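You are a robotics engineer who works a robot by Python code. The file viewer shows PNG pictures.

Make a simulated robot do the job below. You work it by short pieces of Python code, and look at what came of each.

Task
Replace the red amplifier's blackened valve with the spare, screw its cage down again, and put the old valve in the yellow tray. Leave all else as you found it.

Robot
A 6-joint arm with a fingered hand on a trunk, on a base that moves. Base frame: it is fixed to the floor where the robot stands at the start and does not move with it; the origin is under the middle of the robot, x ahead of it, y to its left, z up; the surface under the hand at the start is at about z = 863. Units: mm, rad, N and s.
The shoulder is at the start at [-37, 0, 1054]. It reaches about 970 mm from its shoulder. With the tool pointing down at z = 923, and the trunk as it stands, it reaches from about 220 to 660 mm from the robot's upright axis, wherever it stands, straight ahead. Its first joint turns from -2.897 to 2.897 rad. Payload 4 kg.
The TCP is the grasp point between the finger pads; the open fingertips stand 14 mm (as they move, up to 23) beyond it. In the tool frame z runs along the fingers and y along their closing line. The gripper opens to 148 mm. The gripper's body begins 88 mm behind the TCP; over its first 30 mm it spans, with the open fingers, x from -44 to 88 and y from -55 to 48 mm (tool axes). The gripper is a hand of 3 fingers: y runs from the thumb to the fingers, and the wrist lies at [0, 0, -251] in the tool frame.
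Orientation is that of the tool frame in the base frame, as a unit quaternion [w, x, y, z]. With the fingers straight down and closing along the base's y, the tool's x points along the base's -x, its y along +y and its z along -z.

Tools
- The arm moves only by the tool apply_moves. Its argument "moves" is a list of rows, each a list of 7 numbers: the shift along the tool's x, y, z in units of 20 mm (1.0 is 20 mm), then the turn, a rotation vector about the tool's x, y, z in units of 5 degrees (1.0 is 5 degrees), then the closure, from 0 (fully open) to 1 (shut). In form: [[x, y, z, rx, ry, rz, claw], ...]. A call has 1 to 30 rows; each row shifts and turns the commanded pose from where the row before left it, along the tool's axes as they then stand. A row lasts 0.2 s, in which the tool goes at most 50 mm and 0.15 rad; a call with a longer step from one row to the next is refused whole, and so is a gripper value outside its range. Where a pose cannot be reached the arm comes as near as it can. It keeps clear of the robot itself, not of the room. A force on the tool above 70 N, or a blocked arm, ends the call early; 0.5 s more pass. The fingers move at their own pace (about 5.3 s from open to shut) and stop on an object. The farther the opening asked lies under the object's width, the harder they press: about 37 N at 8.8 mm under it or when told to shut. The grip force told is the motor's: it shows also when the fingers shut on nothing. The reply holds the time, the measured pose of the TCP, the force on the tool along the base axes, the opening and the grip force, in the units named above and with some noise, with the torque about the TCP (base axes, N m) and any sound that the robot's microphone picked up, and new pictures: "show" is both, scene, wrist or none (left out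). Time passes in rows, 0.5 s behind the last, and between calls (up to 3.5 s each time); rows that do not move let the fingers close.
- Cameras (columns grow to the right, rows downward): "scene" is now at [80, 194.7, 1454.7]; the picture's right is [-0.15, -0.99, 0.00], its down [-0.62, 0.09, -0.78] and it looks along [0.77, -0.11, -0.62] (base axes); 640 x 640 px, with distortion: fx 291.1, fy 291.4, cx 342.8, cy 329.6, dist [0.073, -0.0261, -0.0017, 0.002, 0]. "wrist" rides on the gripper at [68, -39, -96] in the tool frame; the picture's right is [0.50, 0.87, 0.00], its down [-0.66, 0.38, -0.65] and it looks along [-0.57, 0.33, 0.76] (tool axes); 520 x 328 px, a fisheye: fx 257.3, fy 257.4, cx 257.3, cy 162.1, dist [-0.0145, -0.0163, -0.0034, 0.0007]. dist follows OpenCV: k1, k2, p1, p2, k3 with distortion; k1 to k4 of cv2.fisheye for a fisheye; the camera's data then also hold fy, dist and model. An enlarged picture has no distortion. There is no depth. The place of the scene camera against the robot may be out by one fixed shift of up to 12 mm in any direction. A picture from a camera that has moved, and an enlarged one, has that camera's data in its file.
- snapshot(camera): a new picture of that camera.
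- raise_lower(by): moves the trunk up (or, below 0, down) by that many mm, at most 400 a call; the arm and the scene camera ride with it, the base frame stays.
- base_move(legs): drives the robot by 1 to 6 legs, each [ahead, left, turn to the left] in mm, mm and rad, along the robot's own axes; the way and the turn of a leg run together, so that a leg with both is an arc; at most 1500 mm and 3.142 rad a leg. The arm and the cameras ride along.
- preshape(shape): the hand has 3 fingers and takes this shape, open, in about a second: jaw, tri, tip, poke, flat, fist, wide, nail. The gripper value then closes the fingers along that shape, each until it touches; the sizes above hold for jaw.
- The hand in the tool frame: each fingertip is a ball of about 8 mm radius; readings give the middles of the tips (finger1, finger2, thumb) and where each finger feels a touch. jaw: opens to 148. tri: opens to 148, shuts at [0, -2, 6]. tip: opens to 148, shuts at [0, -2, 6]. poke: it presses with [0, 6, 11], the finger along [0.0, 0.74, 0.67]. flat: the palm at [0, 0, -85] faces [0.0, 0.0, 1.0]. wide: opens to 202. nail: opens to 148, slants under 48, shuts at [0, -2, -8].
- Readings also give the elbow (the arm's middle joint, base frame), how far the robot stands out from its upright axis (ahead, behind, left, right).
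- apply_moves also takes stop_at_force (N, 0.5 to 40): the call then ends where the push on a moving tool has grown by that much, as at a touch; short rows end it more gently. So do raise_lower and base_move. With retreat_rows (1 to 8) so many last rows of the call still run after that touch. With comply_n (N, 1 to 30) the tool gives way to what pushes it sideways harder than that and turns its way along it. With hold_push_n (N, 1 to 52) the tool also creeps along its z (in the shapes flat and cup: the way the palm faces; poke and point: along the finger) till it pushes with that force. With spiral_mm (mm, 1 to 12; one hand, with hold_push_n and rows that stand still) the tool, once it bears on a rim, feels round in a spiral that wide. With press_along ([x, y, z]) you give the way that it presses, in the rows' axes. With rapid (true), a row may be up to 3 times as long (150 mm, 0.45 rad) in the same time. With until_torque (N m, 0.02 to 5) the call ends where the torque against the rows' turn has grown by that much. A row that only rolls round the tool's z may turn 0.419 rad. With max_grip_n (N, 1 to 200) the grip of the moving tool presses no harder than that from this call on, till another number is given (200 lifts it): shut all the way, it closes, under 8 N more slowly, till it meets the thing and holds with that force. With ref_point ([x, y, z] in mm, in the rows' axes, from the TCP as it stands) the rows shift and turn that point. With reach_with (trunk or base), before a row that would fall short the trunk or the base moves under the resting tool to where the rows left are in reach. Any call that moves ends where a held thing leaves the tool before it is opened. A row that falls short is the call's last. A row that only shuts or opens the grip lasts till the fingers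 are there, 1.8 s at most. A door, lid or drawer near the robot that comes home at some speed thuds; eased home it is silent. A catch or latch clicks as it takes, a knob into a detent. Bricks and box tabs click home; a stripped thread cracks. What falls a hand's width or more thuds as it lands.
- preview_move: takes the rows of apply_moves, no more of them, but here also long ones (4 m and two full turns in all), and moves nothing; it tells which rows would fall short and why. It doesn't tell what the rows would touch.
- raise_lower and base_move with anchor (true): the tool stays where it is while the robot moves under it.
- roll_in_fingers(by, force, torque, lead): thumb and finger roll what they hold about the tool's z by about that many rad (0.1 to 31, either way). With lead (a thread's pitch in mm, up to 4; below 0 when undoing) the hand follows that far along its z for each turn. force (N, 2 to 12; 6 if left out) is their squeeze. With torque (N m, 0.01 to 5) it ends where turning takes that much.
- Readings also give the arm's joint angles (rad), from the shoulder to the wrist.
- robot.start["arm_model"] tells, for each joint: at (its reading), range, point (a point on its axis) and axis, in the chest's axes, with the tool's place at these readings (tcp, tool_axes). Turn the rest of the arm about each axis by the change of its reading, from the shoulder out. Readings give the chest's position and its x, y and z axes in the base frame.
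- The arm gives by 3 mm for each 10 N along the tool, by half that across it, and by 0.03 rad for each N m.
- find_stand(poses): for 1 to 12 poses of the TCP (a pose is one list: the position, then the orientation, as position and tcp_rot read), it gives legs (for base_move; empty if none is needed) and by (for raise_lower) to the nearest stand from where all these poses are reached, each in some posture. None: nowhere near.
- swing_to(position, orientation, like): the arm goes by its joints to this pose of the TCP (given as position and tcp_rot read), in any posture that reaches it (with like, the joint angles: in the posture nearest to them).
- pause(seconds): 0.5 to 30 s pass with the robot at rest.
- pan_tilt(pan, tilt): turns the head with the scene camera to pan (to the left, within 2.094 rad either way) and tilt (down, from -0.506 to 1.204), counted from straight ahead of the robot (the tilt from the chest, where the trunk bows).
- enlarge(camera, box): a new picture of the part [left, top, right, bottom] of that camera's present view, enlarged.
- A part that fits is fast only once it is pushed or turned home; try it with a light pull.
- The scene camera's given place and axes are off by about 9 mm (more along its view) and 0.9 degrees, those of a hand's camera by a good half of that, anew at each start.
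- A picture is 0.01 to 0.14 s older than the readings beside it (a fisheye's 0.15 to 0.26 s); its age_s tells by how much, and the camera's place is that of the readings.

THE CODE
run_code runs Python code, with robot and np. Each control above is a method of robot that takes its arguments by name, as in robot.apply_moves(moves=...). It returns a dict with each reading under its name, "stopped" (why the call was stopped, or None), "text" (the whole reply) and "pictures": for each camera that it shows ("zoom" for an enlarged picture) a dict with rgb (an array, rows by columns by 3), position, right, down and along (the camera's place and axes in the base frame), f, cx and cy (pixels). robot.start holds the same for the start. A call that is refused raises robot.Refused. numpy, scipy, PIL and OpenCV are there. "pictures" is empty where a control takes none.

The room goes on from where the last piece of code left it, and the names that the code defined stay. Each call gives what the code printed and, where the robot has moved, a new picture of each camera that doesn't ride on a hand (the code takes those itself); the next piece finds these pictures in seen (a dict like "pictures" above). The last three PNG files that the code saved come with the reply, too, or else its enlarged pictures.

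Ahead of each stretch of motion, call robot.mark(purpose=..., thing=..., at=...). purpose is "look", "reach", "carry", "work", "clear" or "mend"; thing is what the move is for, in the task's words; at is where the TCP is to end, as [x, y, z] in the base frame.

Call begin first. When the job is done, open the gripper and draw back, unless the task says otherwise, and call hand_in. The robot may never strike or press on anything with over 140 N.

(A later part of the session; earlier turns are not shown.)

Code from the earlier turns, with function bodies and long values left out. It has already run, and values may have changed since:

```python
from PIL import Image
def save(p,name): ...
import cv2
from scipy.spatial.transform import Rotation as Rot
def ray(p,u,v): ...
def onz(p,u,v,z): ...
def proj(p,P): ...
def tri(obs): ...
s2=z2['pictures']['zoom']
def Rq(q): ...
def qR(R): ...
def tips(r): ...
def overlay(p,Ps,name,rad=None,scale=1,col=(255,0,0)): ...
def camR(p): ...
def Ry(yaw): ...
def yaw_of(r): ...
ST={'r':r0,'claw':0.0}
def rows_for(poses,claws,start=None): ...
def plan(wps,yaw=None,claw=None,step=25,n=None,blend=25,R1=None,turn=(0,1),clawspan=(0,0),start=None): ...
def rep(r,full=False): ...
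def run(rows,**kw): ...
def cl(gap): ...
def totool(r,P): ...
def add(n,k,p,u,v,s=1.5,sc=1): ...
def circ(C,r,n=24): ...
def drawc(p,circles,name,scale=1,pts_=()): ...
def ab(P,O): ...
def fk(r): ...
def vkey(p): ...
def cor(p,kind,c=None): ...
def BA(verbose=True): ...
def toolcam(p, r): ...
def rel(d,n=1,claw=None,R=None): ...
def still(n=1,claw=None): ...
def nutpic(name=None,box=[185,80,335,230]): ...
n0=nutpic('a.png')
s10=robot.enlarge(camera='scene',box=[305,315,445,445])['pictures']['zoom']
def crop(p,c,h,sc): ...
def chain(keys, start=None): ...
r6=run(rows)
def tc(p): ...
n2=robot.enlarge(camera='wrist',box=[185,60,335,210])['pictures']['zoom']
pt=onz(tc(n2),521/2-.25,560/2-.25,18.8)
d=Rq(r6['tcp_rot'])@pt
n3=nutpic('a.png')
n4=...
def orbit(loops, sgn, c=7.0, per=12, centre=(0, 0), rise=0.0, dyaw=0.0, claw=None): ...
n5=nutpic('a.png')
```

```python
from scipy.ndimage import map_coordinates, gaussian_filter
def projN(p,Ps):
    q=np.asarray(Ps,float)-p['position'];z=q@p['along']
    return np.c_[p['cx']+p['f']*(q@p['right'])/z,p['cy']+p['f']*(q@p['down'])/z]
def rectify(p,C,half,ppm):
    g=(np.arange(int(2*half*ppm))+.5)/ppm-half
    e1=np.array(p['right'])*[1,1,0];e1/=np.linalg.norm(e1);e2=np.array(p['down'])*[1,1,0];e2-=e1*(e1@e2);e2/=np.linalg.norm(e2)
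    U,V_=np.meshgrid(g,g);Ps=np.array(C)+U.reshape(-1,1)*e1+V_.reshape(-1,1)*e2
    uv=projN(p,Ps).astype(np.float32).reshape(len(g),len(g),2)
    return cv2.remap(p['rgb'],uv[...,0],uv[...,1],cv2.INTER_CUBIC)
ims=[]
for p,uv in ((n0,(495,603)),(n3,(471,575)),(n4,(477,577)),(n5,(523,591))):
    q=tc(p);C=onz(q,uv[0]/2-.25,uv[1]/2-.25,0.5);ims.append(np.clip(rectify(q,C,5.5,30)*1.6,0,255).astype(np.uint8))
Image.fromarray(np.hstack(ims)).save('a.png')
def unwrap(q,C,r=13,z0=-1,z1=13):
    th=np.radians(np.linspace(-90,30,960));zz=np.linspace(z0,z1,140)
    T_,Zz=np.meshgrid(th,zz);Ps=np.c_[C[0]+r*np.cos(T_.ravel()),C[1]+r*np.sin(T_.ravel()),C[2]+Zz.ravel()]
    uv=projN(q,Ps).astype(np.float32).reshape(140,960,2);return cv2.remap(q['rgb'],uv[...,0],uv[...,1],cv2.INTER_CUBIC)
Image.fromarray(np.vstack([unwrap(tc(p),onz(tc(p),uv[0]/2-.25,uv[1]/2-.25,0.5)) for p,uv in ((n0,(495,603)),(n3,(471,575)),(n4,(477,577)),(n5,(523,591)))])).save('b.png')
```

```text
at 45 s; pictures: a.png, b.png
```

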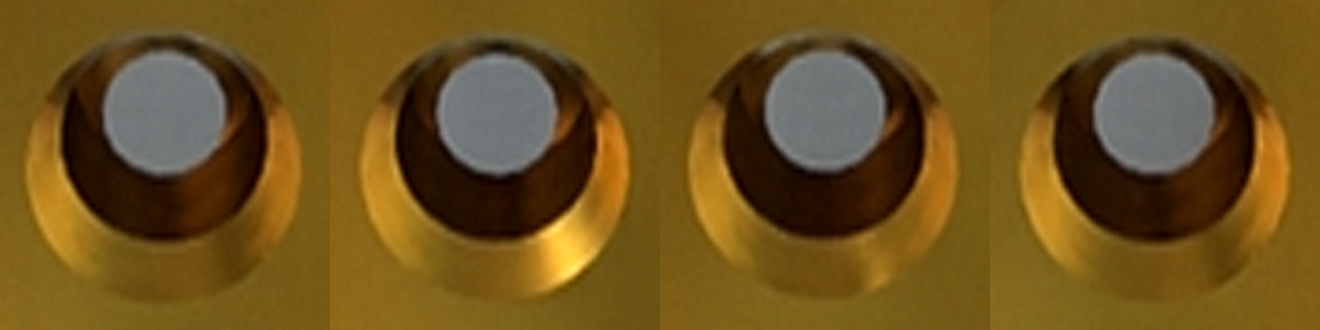

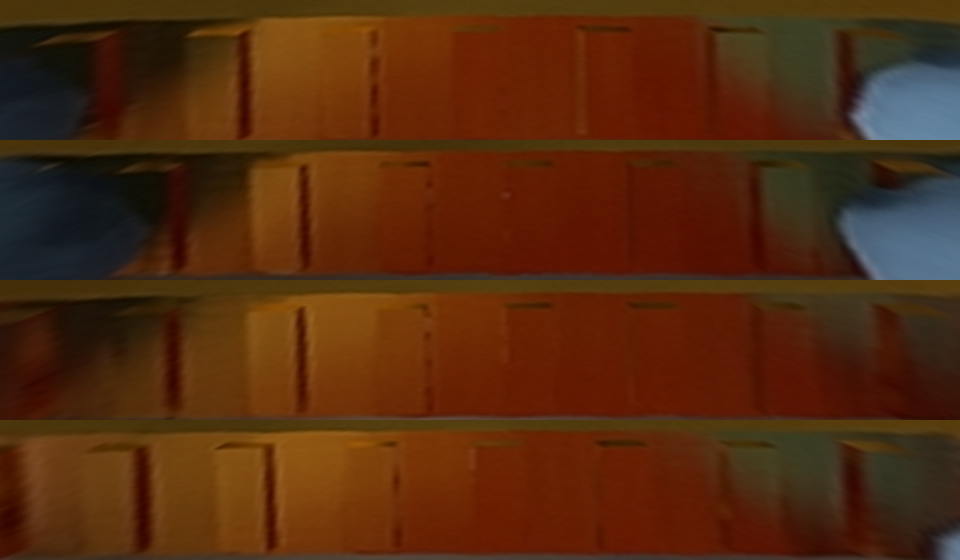

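```python
rows=[[0.4/20,1.3/20,0,0,0,9/5,cl(31)],[0,0,0,0,0,0,1.0]]
r=run(rows,max_grip_n=20);n6=nutpic()
r=run([[0,0,0,0,0,-6/5,1.0]]*3+[[0,0,0,0,0,0,1.0]]*2);n7=nutpic('a.png')
def fitnut(p,z=0.5,guess=(0,0),show=None):
    # fits the nut's top rim (far half, against other colours) and the chamfer ring; returns the centre at height z in the tool frame
    q=tc(p);im=gaussian_filter(p['rgb'].astype(float),(1,1,0));L=np.log(im+8)
    th=np.linspace(0,2*np.pi,90,endpoint=False);E=np.c_[np.cos(th),np.sin(th),0*th]
    def samp(Ps): uv=projN(q,Ps);return np.stack([map_coordinates(L[...,k],[uv[:,1],uv[:,0]],order=1) for k in range(3)],1)
    def score(x,y):
        C=np.array([x,y,z]);s=0
        for r_,d in ((13.2,0.3),(4.55,0.2)): s+=np.minimum(np.linalg.norm(samp(C+E*(r_+d))-samp(C+E*(r_-d)),axis=1),0.5).mean()
        return s
    best=np.array(guess,float)
    for span,st in ((4,0.4),(0.4,0.05)):
        g=np.arange(-span,span+1e-6,st);cands=[(score(best[0]+a,best[1]+b),best[0]+a,best[1]+b) for a in g for b in g];m=max(cands);best=np.array(m[1:])
    C=np.r_[best,z]
    if show: drawc(q,[(C,13.2),(C,4.55)],show,2)
    return C
Cs=[fitnut(p) for p in (n5,n6,n7)];print(Cs)
Image.fromarray(np.vstack([unwrap(tc(p),C) for p,C in zip((n5,n6,n7),Cs)])).save('b.png')
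save(robot.enlarge(camera='scene',box=[385,320,495,430])['pictures']['zoom'],'c.png')
```

```text
{'stopped': None, 'clock': 46.7, 'position': [500.7, -73.7, 943.4], 'contact_force': [0.0, -0.2, -0.4], 'ft_torque': [-0.01, 0.01, 0.06], 'finger_gap': 22.9, 'grip_force': 20.3, 'fingertips': [[15.5, 8.3, 5.1], [-13.3, 7.8, 4.9], [-0.5, -19.4, 4.7]], 'touch': [[11.3, 6.1, 5.2], [-9.6, 4.7, 5.4], [-0.1, -14.2, 4.8]], "joints allow a turn about the tool's z of": [4.363, -1.571]} ypr [-18.89  -0.28  -0.3 ]
{'stopped': None, 'clock': 47.8, 'position': [500.3, -73.6, 943.6], 'contact_force': [-1.3, 1.2, -1.1], 'mean force': [-1.78, 0.13, -0.99], 'ft_torque': [-0.01, 0.01, -0.04], 'finger_gap': 22.9, 'grip_force': 20.4, 'fingertips': [[14.9, 9.2, 5.9], [-13.3, 7.8, 4.9], [-0.5, -19.4, 4.7]], 'touch': [[11.5, 6.8, 5.7], [-9.8, 5.6, 5.4], [-0.9, -13.6, 4.8]], "joints allow a turn about the tool's z of": [4.712, -1.222]} ypr [-1.26 -0.   -0.23]
[array([-1.65,  3.4 ,  0.5 ]), array([-2.55,  0.1 ,  0.5 ]), array([-2.55,  0.35,  0.5 ])]
at 48 s; pictures: scene, a.png, b.png, c.png
```

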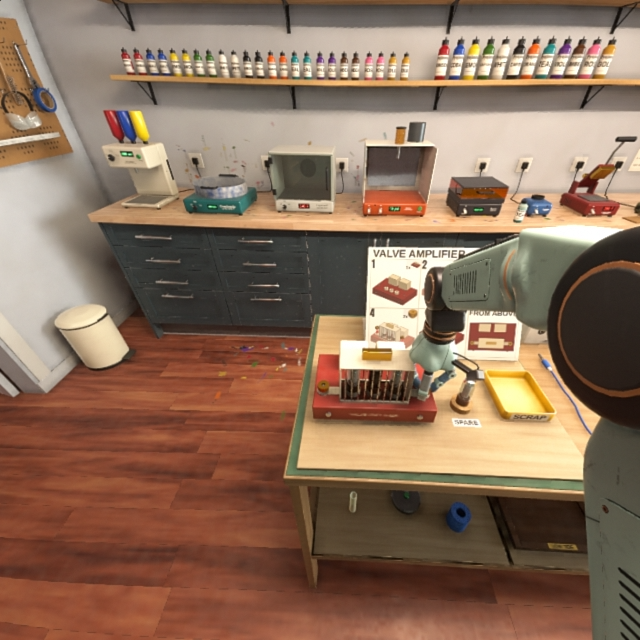

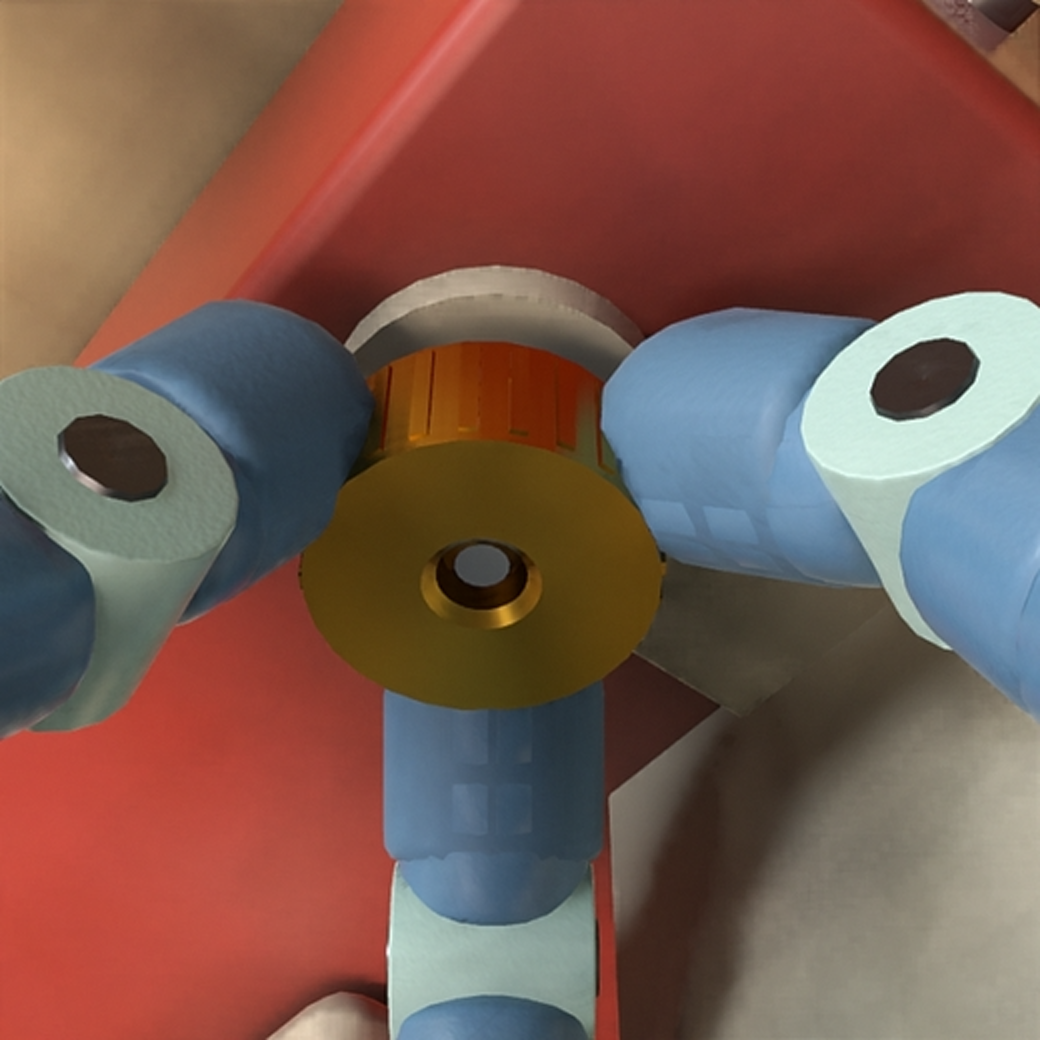

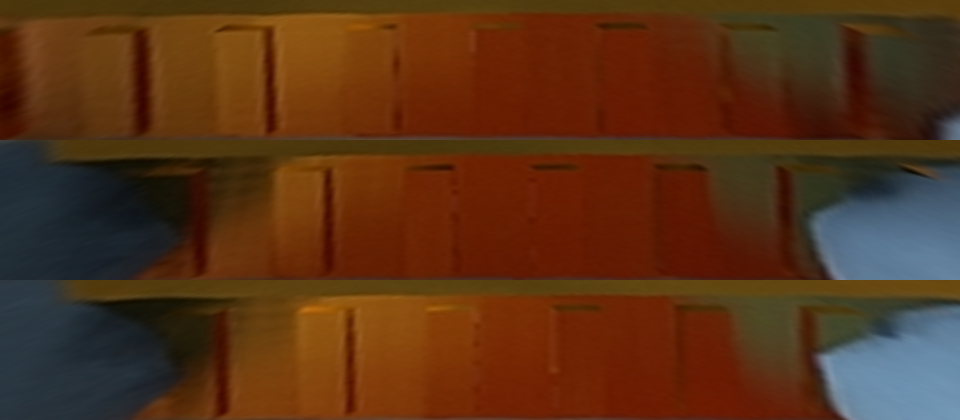

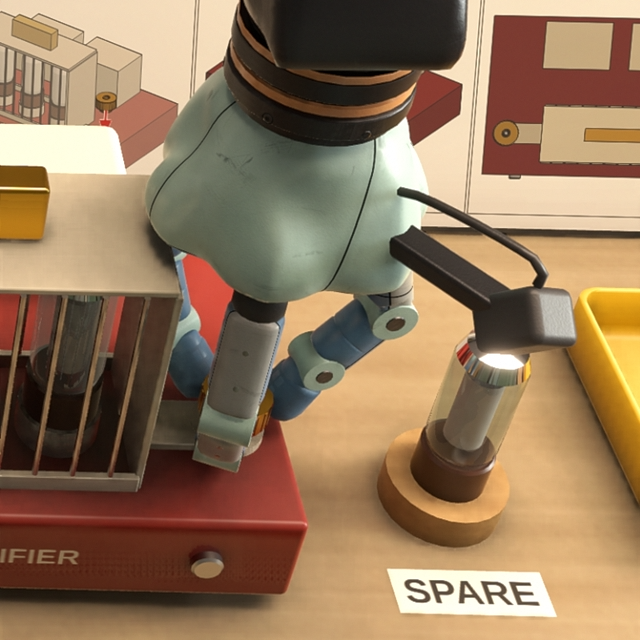

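```python
rows=orbit(2,1,c=8,centre=(0.4,-0.8),dyaw=-8.9,rise=1.0,claw=cl(29.5))
r=run([[0,0,-0.05,0,0,0,cl(29.5)]]+rows[:3]+[[0,0,0,0,0,0,cl(29.5)]]*2);n8=nutpic('a.png')
C8=fitnut(n8,guess=(-8,4));print(C8)
Image.fromarray(np.vstack([unwrap(tc(n7),Cs[2]),unwrap(tc(n8),C8)])).save('b.png')
```

```text
Traceback (most recent call last):
  File "code26", line 2, in <module>
    r=run([[0,0,-0.05,0,0,0,cl(29.5)]]+rows[:3]+[[0,0,0,0,0,0,cl(29.5)]]*2);n8=nutpic('a.png')
  File "code7", line 36, in run
    r=robot.apply_moves(moves=rows,**kw); ST['claw']=rows[-1][6]; return rep(r)
Refused: row 2 steps farther than a row can; nothing moved
at 48 s; pictures: scene
```

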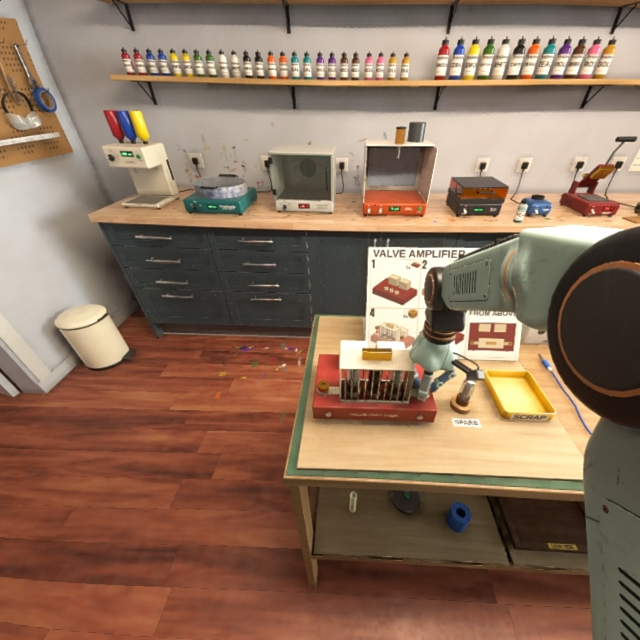

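```python
rows=orbit(2,1,c=8,centre=(0.4,-0.8),dyaw=-8.4,rise=1.0,claw=cl(29.5));rows[0][2]=-0.06
r=run([[0,0,0,0,0,0,cl(29.5)]]+rows[:3]+[[0,0,0,0,0,0,cl(29.5)]]*2);n8=nutpic('a.png')
C8=fitnut(n8,guess=(-8,4));print(C8)
Image.fromarray(np.vstack([unwrap(tc(n7),Cs[2]),unwrap(tc(n8),C8)])).save('b.png')
```

```text
{'stopped': None, 'clock': 49.9, 'position': [494.5, -76.3, 946.9], 'contact_force': [5.4, 0.0, -0.9], 'mean force': [4.36, 0.75, 0.24], 'ft_torque': [0.0, -0.04, -0.03], 'finger_gap': 27.9, 'grip_force': 0.0, 'fingertips': [[17.0, 10.3, 5.0], [-20.9, 9.9, 5.4], [-0.6, -20.6, 5.4]], 'touch': [None, [-16.0, 7.4, 6.0], None], "joints allow a turn about the tool's z of": [4.538, -1.396]} ypr [-9.64 -0.25 -0.21]
[-4.9  3.2  0.5]
at 50 s; pictures: scene, a.png, b.png
```

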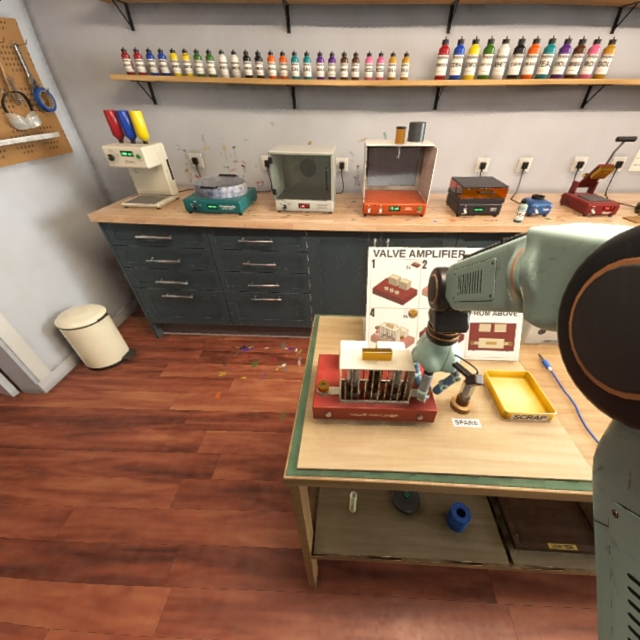

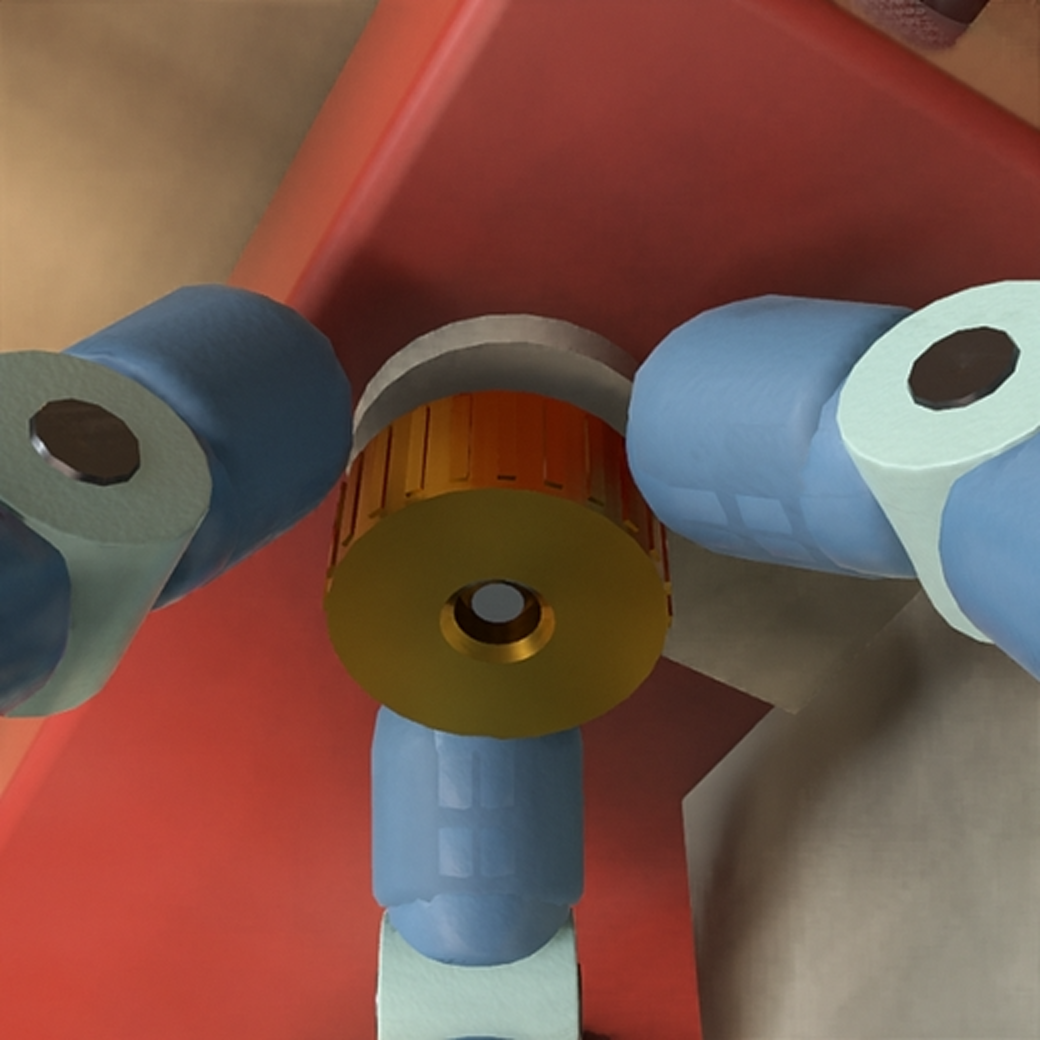

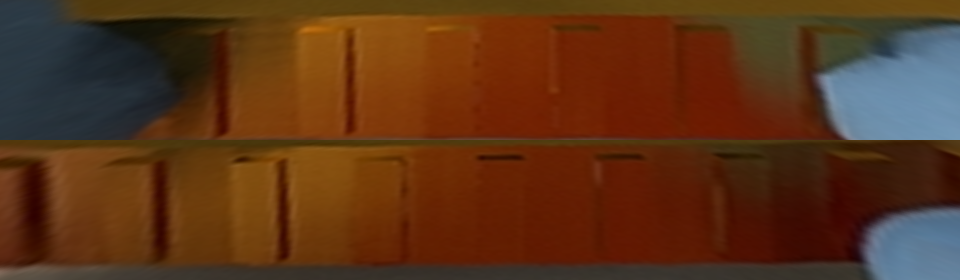

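```python
r=run(rows[3:],stop_at_force=20);n9=nutpic('a.png')
C9=fitnut(n9,2.5);print(C9)
def holeimg(p,C): return np.clip(rectify(tc(p),C,5.5,30)*1.6,0,255).astype(np.uint8)
Image.fromarray(np.hstack([holeimg(n5,Cs[0]),holeimg(n7,Cs[2]),holeimg(n9,C9)])).save('c.png')
Image.fromarray(np.vstack([unwrap(tc(n8),fitnut(n8,2.5,(-6,4))),unwrap(tc(n9),C9)])).save('b.png')
```

```text
{'stopped': None, 'clock': 55.2, 'position': [500.0, -73.2, 946.4], 'contact_force': [-0.5, 1.7, 0.0], 'ft_torque': [0.0, -0.02, -0.02], 'finger_gap': 27.3, 'grip_force': 0.1, 'fingertips': [[17.1, 8.8, 5.1], [-17.3, 8.7, 5.2], [-0.6, -20.6, 5.4]], 'touch': [[11.7, 4.2, 5.2], None, [-0.4, -14.0, 6.2]], "joints allow a turn about the tool's z of": [4.538, -1.396]} ypr [-9.52 -0.13 -0.22]
[-3.2  0.9  2.5]
at 55 s; pictures: scene, a.png, c.png, b.png
```

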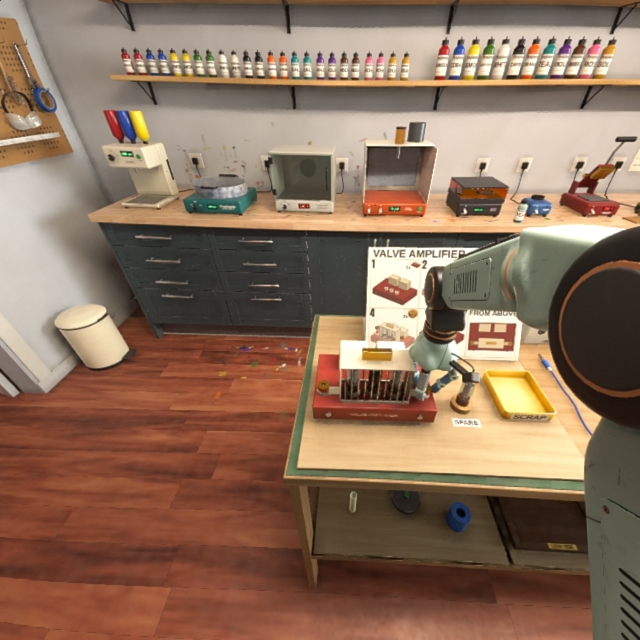

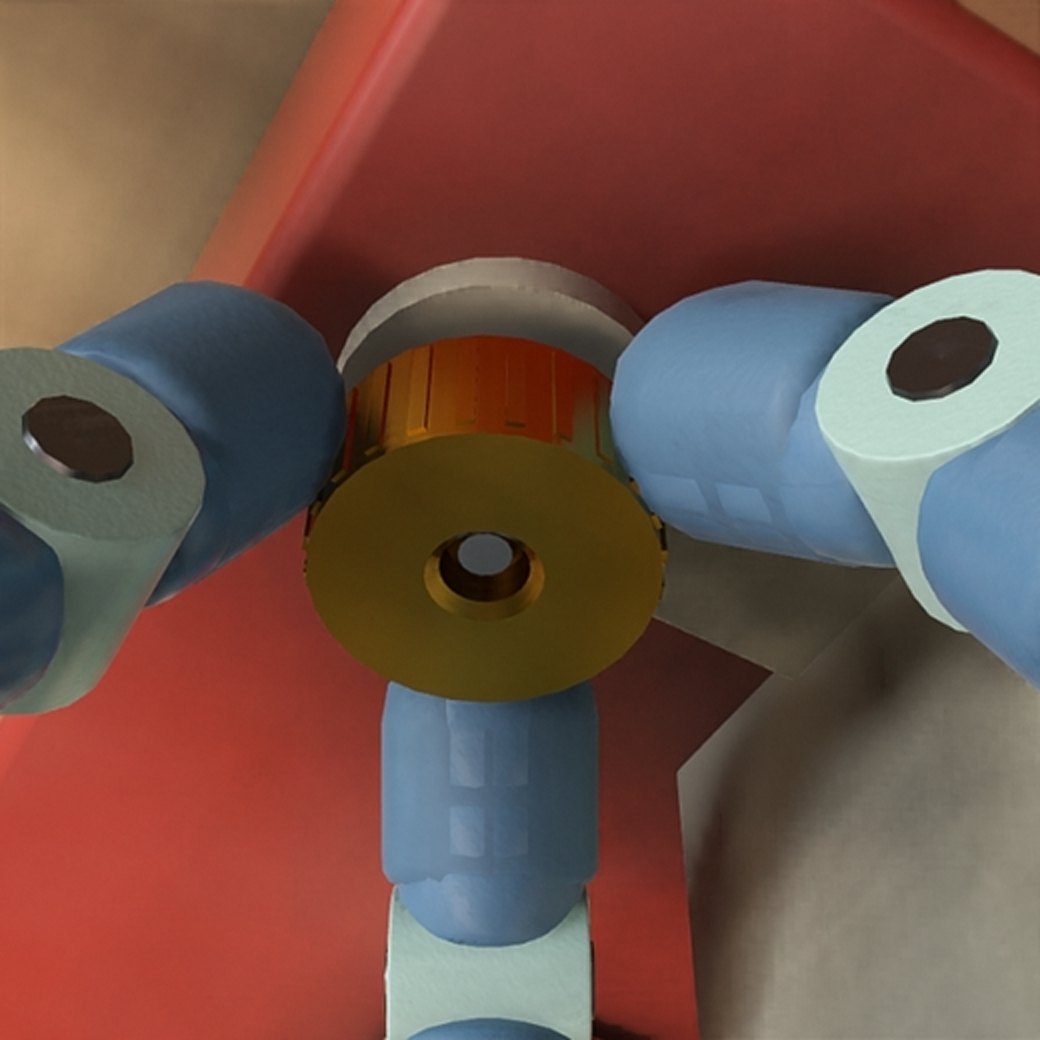

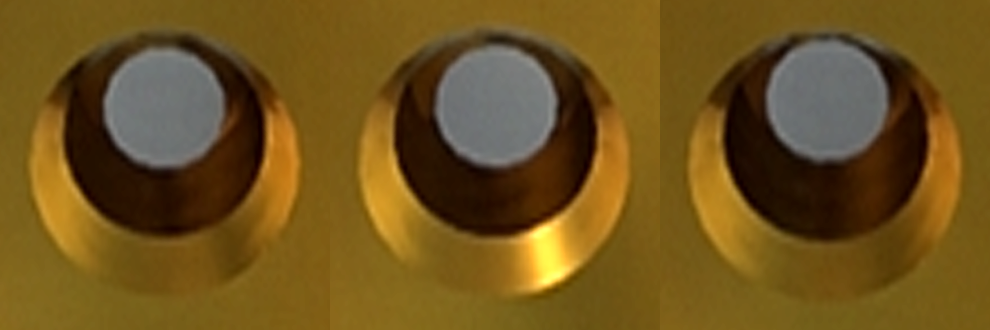

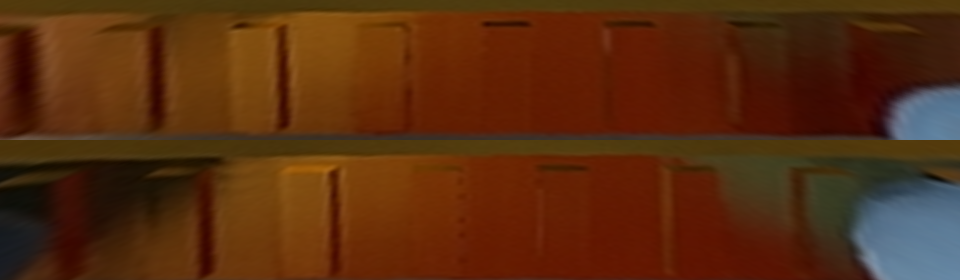

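```python
r=run(orbit(3,1,c=11,per=9,centre=(0,-0.5),rise=0.5,claw=cl(32.7)));n10=nutpic('a.png')
C10=fitnut(n10,1.5);print(C10)
Image.fromarray(np.hstack([holeimg(n7,Cs[2]),holeimg(n9,C9),holeimg(n10,C10)])).save('c.png')
```

```text
{'stopped': None, 'clock': 61.7, 'position': [498.4, -75.2, 946.2], 'contact_force': [-0.4, 0.5, -0.8], 'ft_torque': [-0.04, -0.04, -0.03], 'finger_gap': 29.4, 'grip_force': 0.0, 'fingertips': [[18.3, 7.7, 5.3], [-17.5, 9.5, 5.6], [0.6, -21.7, 5.8]], 'touch': [[12.4, 6.0, 5.0], None, None], "joints allow a turn about the tool's z of": [4.538, -1.396]} ypr [-9.52 -0.13 -0.22]
[-2.25  1.65  1.5 ]
at 62 s; pictures: scene, a.png, c.png
```

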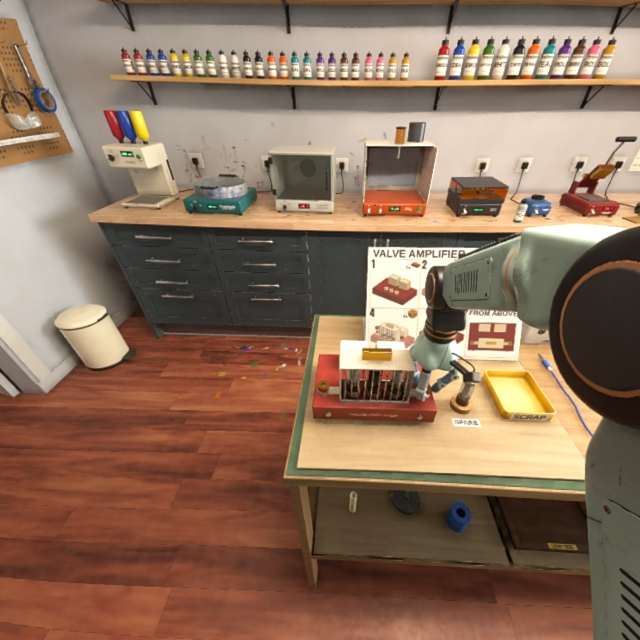

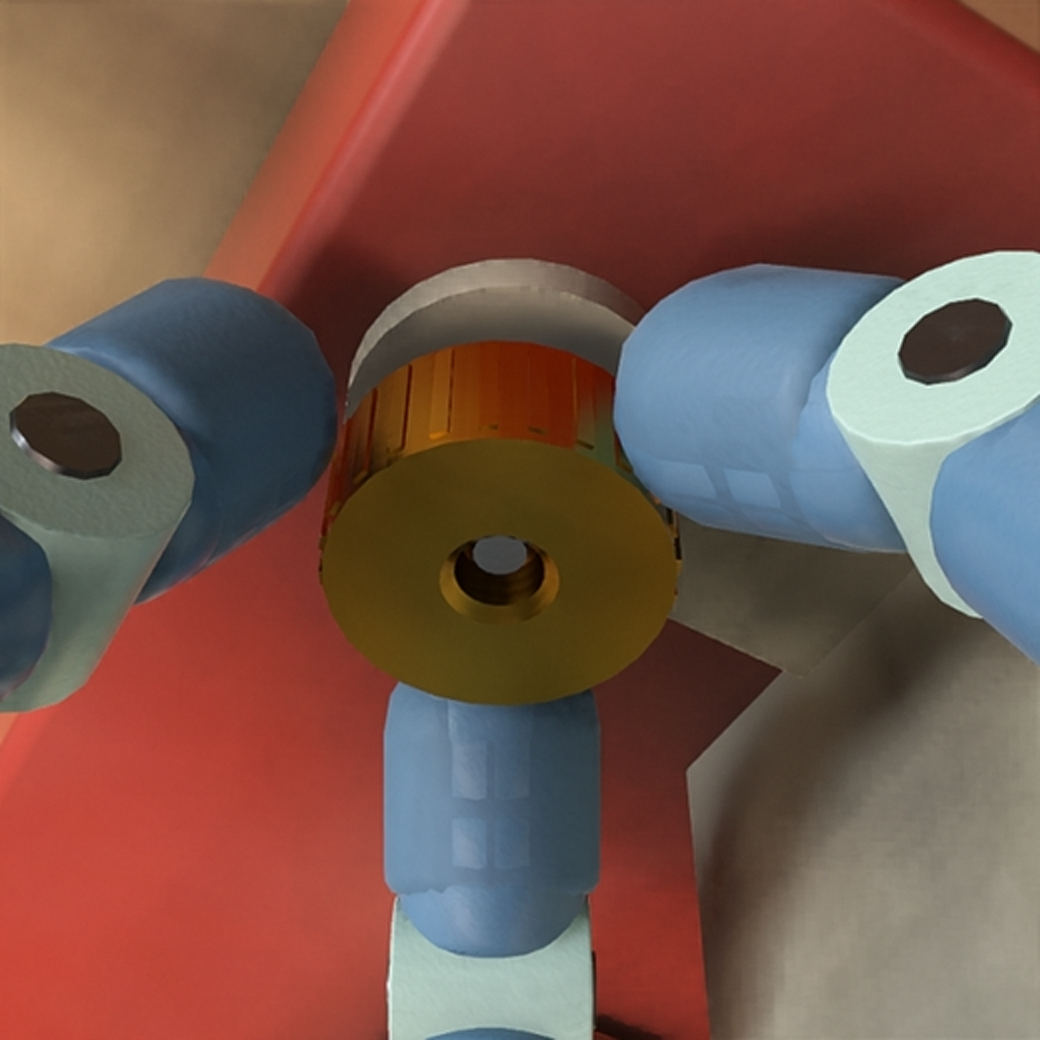

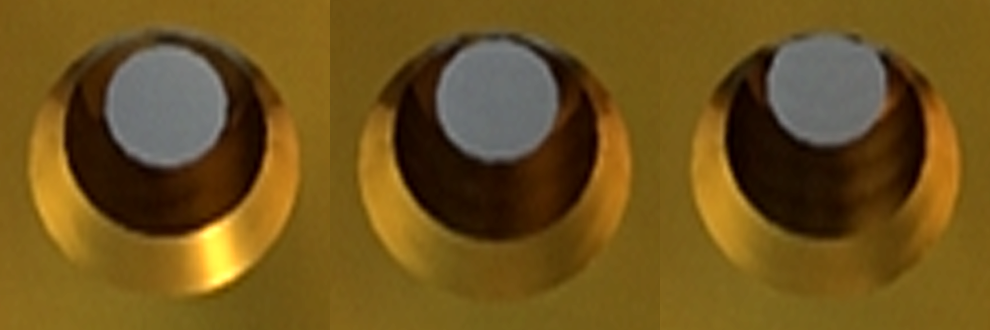

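```python
def earz(p,C,re=14.3):
    q=tc(p);e=np.r_[q['position'][:2]-C[:2],0];e/=np.linalg.norm(e)
    zs=np.arange(17,50,0.05);out=[]
    im=gaussian_filter(p['rgb'].astype(float),(.7,.7,0));red=im[...,0]/(im[...,1]+im[...,2]+5)
    for a in np.radians([-10,-5,0,5,10]):
        ee=Rot.from_euler('z',a).apply(e)
        uv=projN(q,C+ee*re+zs[:,None]*[0,0,1]);v=map_coordinates(red,[uv[:,1],uv[:,0]],order=1)
        th=(v[-40:].mean()+v.min())/2;out.append(zs[np.where(v<th)[0].max()])
    return float(np.mean(out))
print([round(earz(p,C),2) for p,C in ((n5,Cs[0]),(n7,Cs[2]),(n9,C9),(n10,C10))])
CN=np.array([-2.7,1.3])   # where a centred nut appears, fitted at z=1.5
for i in range(2):
    r=run(orbit(3,1,c=11.5,per=9,rise=0.5));n11=nutpic('a.png')
    C11=fitnut(n11,1.5,CN);print(C11,earz(n11,C11))
Image.fromarray(np.hstack([holeimg(n9,C9),holeimg(n10,C10),holeimg(n11,C11)])).save('c.png')
```

```text
[21.89, 21.9, 22.69, 22.63]
{'stopped': None, 'clock': 68.2, 'position': [498.9, -75.0, 946.4], 'contact_force': [-0.6, -0.5, -1.3], 'ft_torque': [-0.01, 0.0, 0.01], 'finger_gap': 30.4, 'grip_force': 0.1, 'fingertips': [[19.8, 8.3, 5.2], [-17.5, 9.5, 5.6], [-0.3, -22.4, 5.2]], 'touch': [[12.1, 4.6, 4.3], None, None], "joints allow a turn about the tool's z of": [4.538, -1.396]} ypr [-9.52 -0.13 -0.22]
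[-2.45  1.35  1.5 ] 23.630000000000095
{'stopped': None, 'clock': 74.4, 'position': [500.5, -73.8, 945.9], 'contact_force': [-0.6, 0.2, -0.8], 'ft_torque': [0.0, -0.02, 0.02], 'finger_gap': 30.5, 'grip_force': 0.1, 'fingertips': [[19.5, 9.0, 5.6], [-17.5, 9.5, 5.6], [-0.3, -22.4, 5.2]], 'touch': [[13.5, 5.1, 4.8], None, None], "joints allow a turn about the tool's z of": [4.538, -1.396]} ypr [-9.52 -0.13 -0.22]
[-3.55  5.7   1.5 ] 24.56000000000011
at 74 s; pictures: scene, a.png, c.png
```

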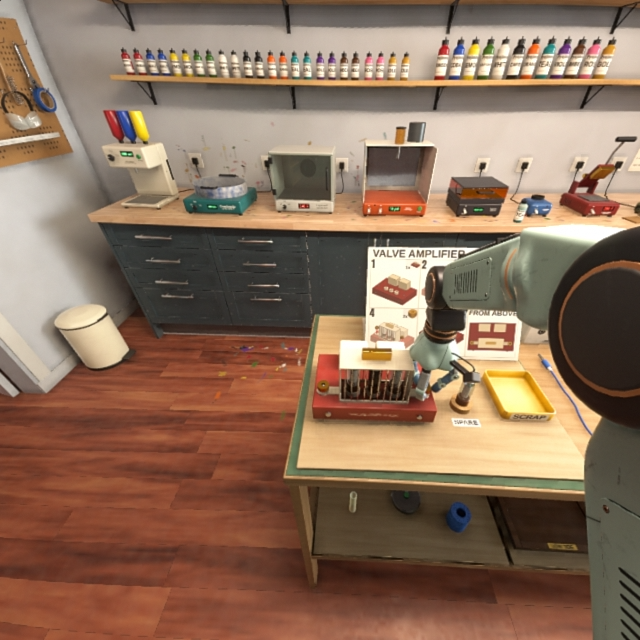

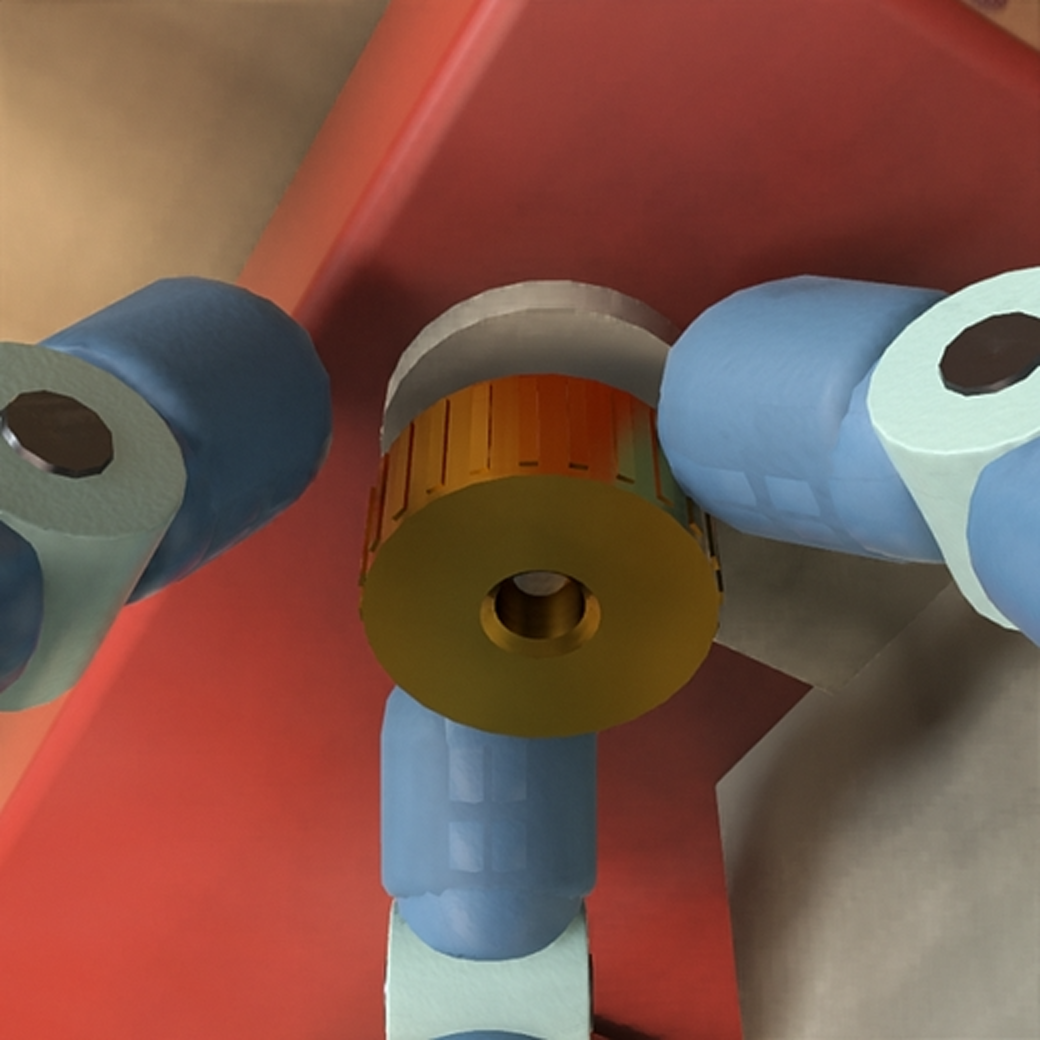

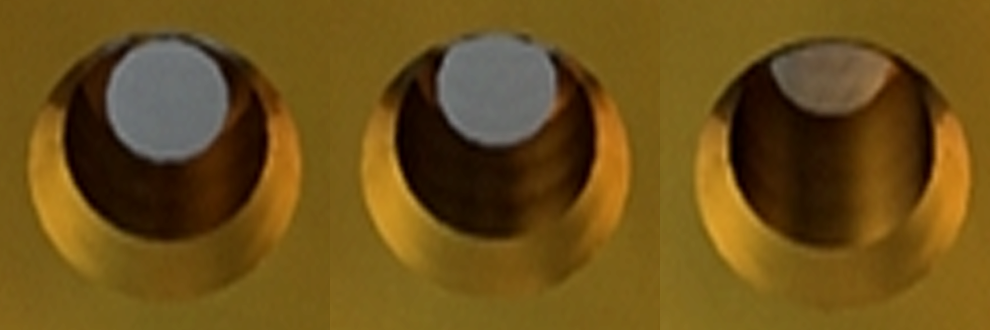

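```python
print(r['text'])
s13=robot.enlarge(camera='scene',box=[305,315,445,445])['pictures']['zoom']
print({k:v for k,v in s13.items() if k!='rgb'})
def shift(pa,pb,box):
    l,t,r_,b=box;g=lambda p:cv2.cvtColor(p['rgb'],cv2.COLOR_RGB2GRAY).astype(np.float32)
    m=cv2.matchTemplate(g(pb),g(pa)[t:b,l:r_],cv2.TM_CCOEFF_NORMED);y,x=np.unravel_index(m.argmax(),m.shape)
    try:
        dx=.5*(m[y,x-1]-m[y,x+1])/(m[y,x-1]-2*m[y,x]+m[y,x+1]);dy=.5*(m[y-1,x]-m[y+1,x])/(m[y-1,x]-2*m[y,x]+m[y+1,x])
    except: dx=dy=0
    return np.round([x+dx-l,y+dy-t,m.max()],2)
BOX=dict(board=(25,10,110,90),poster=(285,40,420,130),text=(190,450,440,520),cage=(150,250,260,290),cagefoot=(150,400,260,440),chassL=(20,420,130,510),chassR=(500,450,620,530))
for k,b in BOX.items(): print(k,shift(s2,s10,b),shift(s2,s13,b))
save(s13,'a.png')
```

```text
clock: 74.4
position: [500.5, -73.8, 945.9]
tcp_rot: [0.001, 0.083, 0.997, -0.002]
contact_force: [-0.6, 0.2, -0.8]
ft_torque: [0.0, -0.02, 0.02]
finger_gap: 30.5
grip_force: 0.1
shape: tip
fingertips: [[19.5, 9.0, 5.6], [-17.5, 9.5, 5.6], [-0.3, -22.4, 5.2]]
touch: [[13.5, 5.1, 4.8], -, -]
joint angles: [0.143, 0.38, 0.0, 1.583, 0.026, 1.0, -1.56]
elbow: [192.4, -25.1, 1351.1]
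joints allow a turn about the tool's z of: [4.538, -1.396]
trunk travel left (down, up): [-205.0, 112.0]
robot x, y, heading: [0.8, -1.4, 0.004]
stands out: [563.0, 308.0, 347.0, 260.0]
chest position: [-66.8, -0.6, 1059.1]
chest axes: [[0.9842, -0.0002, -0.1769], [0.0001, 1.0, -0.0002], [0.1769, 0.0001, 0.9842]]
head pan, tilt: [-0.147, 0.674]
{'position': array([  80. ,  194.9, 1454.6]), 'right': array([-0.145, -0.989,  0.   ]), 'down': array([-0.618,  0.091, -0.781]), 'along': array([ 0.773, -0.114, -0.624]), 'f': 1341.4, 'cx': 173.9, 'cy': 90.2, 'age_s': 0.105}
board [-0.09 -0.01  1.  ] [-0.45 -0.2   0.99]
poster [-0.16  0.07  0.99] [-1.01 -0.2   0.99]
text [-0.46  0.16  0.97] [-1.49 -0.4   0.93]
cage [-2.96  0.02  0.99] [-3.99 -0.67  0.99]
cagefoot [-2.87  0.3   0.97] [-3.78 -0.32  0.97]
chassL [-0.47  0.14  0.99] [-1.27 -0.44  0.98]
chassR [-0.42  0.2   0.99] [-1.66 -0.3   0.98]
at 74 s; pictures: a.png
```

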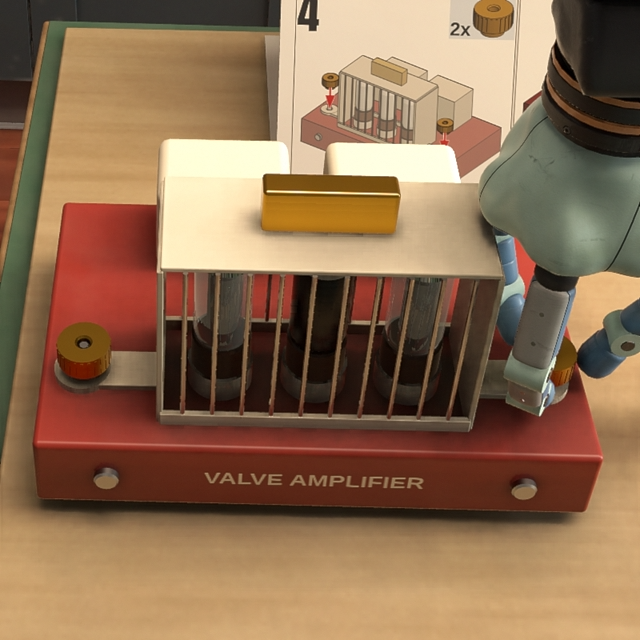

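```python
r=run(orbit(3,1,c=11.5,per=9,rise=1.2));n12=nutpic('a.png')
C12=fitnut(n12,1.5,CN);print(C12,earz(n12,C12))
Image.fromarray(np.hstack([holeimg(n10,C10),holeimg(n11,C11),holeimg(n12,C12)])).save('c.png')
```

```text
{'stopped': None, 'clock': 80.9, 'position': [500.4, -72.8, 947.8], 'contact_force': [-0.8, -0.2, -0.4], 'ft_torque': [0.03, 0.0, -0.01], 'finger_gap': 29.9, 'grip_force': 0.0, 'fingertips': [[18.6, 8.1, 4.8], [-17.5, 9.5, 5.6], [-0.3, -22.4, 5.2]], 'touch': [[12.3, 4.4, 5.5], None, None], "joints allow a turn about the tool's z of": [4.538, -1.396]} ypr [-9.52 -0.13 -0.22]
[-3.85  2.1   1.5 ] 25.64000000000012
at 81 s; pictures: scene, a.png, c.png
```

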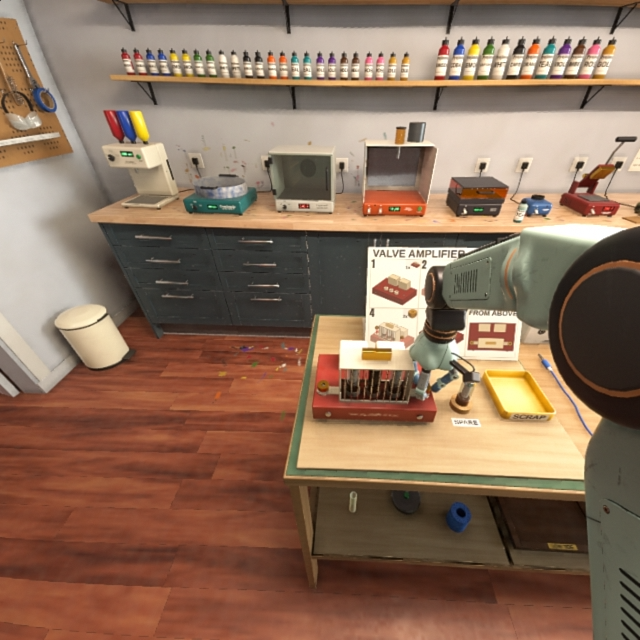

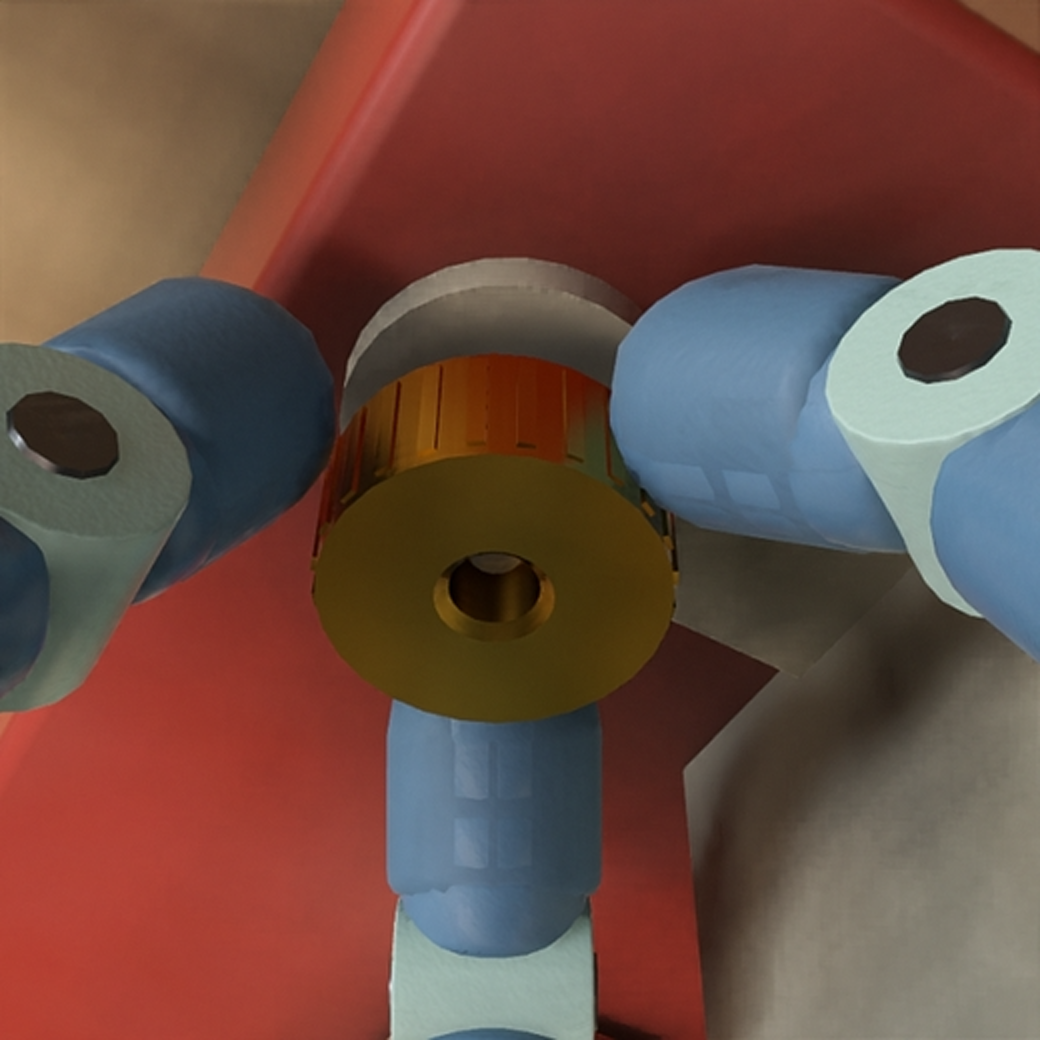

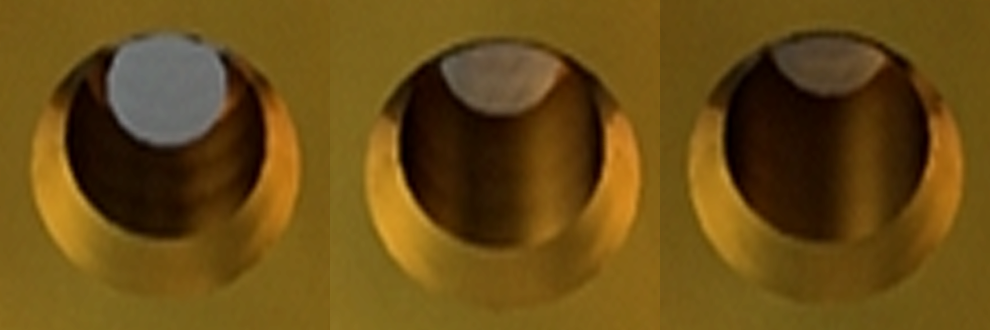

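```python
r=run(still(1,1.0),max_grip_n=10)
r=run(rel([0,0,5],4)+still(2),stop_at_force=3.5);n13=nutpic('a.png')
C13=fitnut(n13,1.5,CN);print(C13,earz(n13,C13))
```

```text
{'stopped': None, 'clock': 81.9, 'position': [500.6, -73.0, 947.3], 'contact_force': [1.0, -1.1, -0.1], 'mean force': [0.19, -0.32, 0.18], 'ft_torque': [0.05, 0.0, -0.05], 'finger_gap': 24.2, 'grip_force': 7.1, 'fingertips': [[15.5, 10.3, 4.6], [-16.1, 8.5, 5.4], [0.5, -19.1, 4.5]], 'touch': [[11.9, 5.5, 4.7], [-10.1, 6.2, 5.2], [0.0, -12.6, 5.1]], "joints allow a turn about the tool's z of": [4.538, -1.396]} ypr [-9.52 -0.13 -0.22]
{'stopped': "stopped in row 4: the force on the tool changed by as much as was asked; the commanded pose now lies on the row's line, as far along as the tool got", 'clock': 83.2, 'position': [500.0, -74.0, 947.3], 'contact_force': [0.1, -0.3, 0.3], 'ft_torque': [0.0, 0.01, -0.02], 'finger_gap': 22.9, 'grip_force': 7.2, 'fingertips': [[17.3, 10.1, 5.0], [-15.1, 9.0, 5.6], [-0.4, -19.0, 6.3]], 'touch': [[12.0, 6.0, 5.0], [-10.4, 6.6, 5.5], [-0.3, -13.0, 6.9]], "joints allow a turn about the tool's z of": [4.538, -1.396], 'stopped in row 4': "the force on the tool changed by as much as was asked; the commanded pose now lies on the row's line, as far along as the tool got"} ypr [-9.52 -0.13 -0.22]
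[-3.25  2.2   1.5 ] 25.520000000000117
at 83 s; pictures: scene, a.png
```

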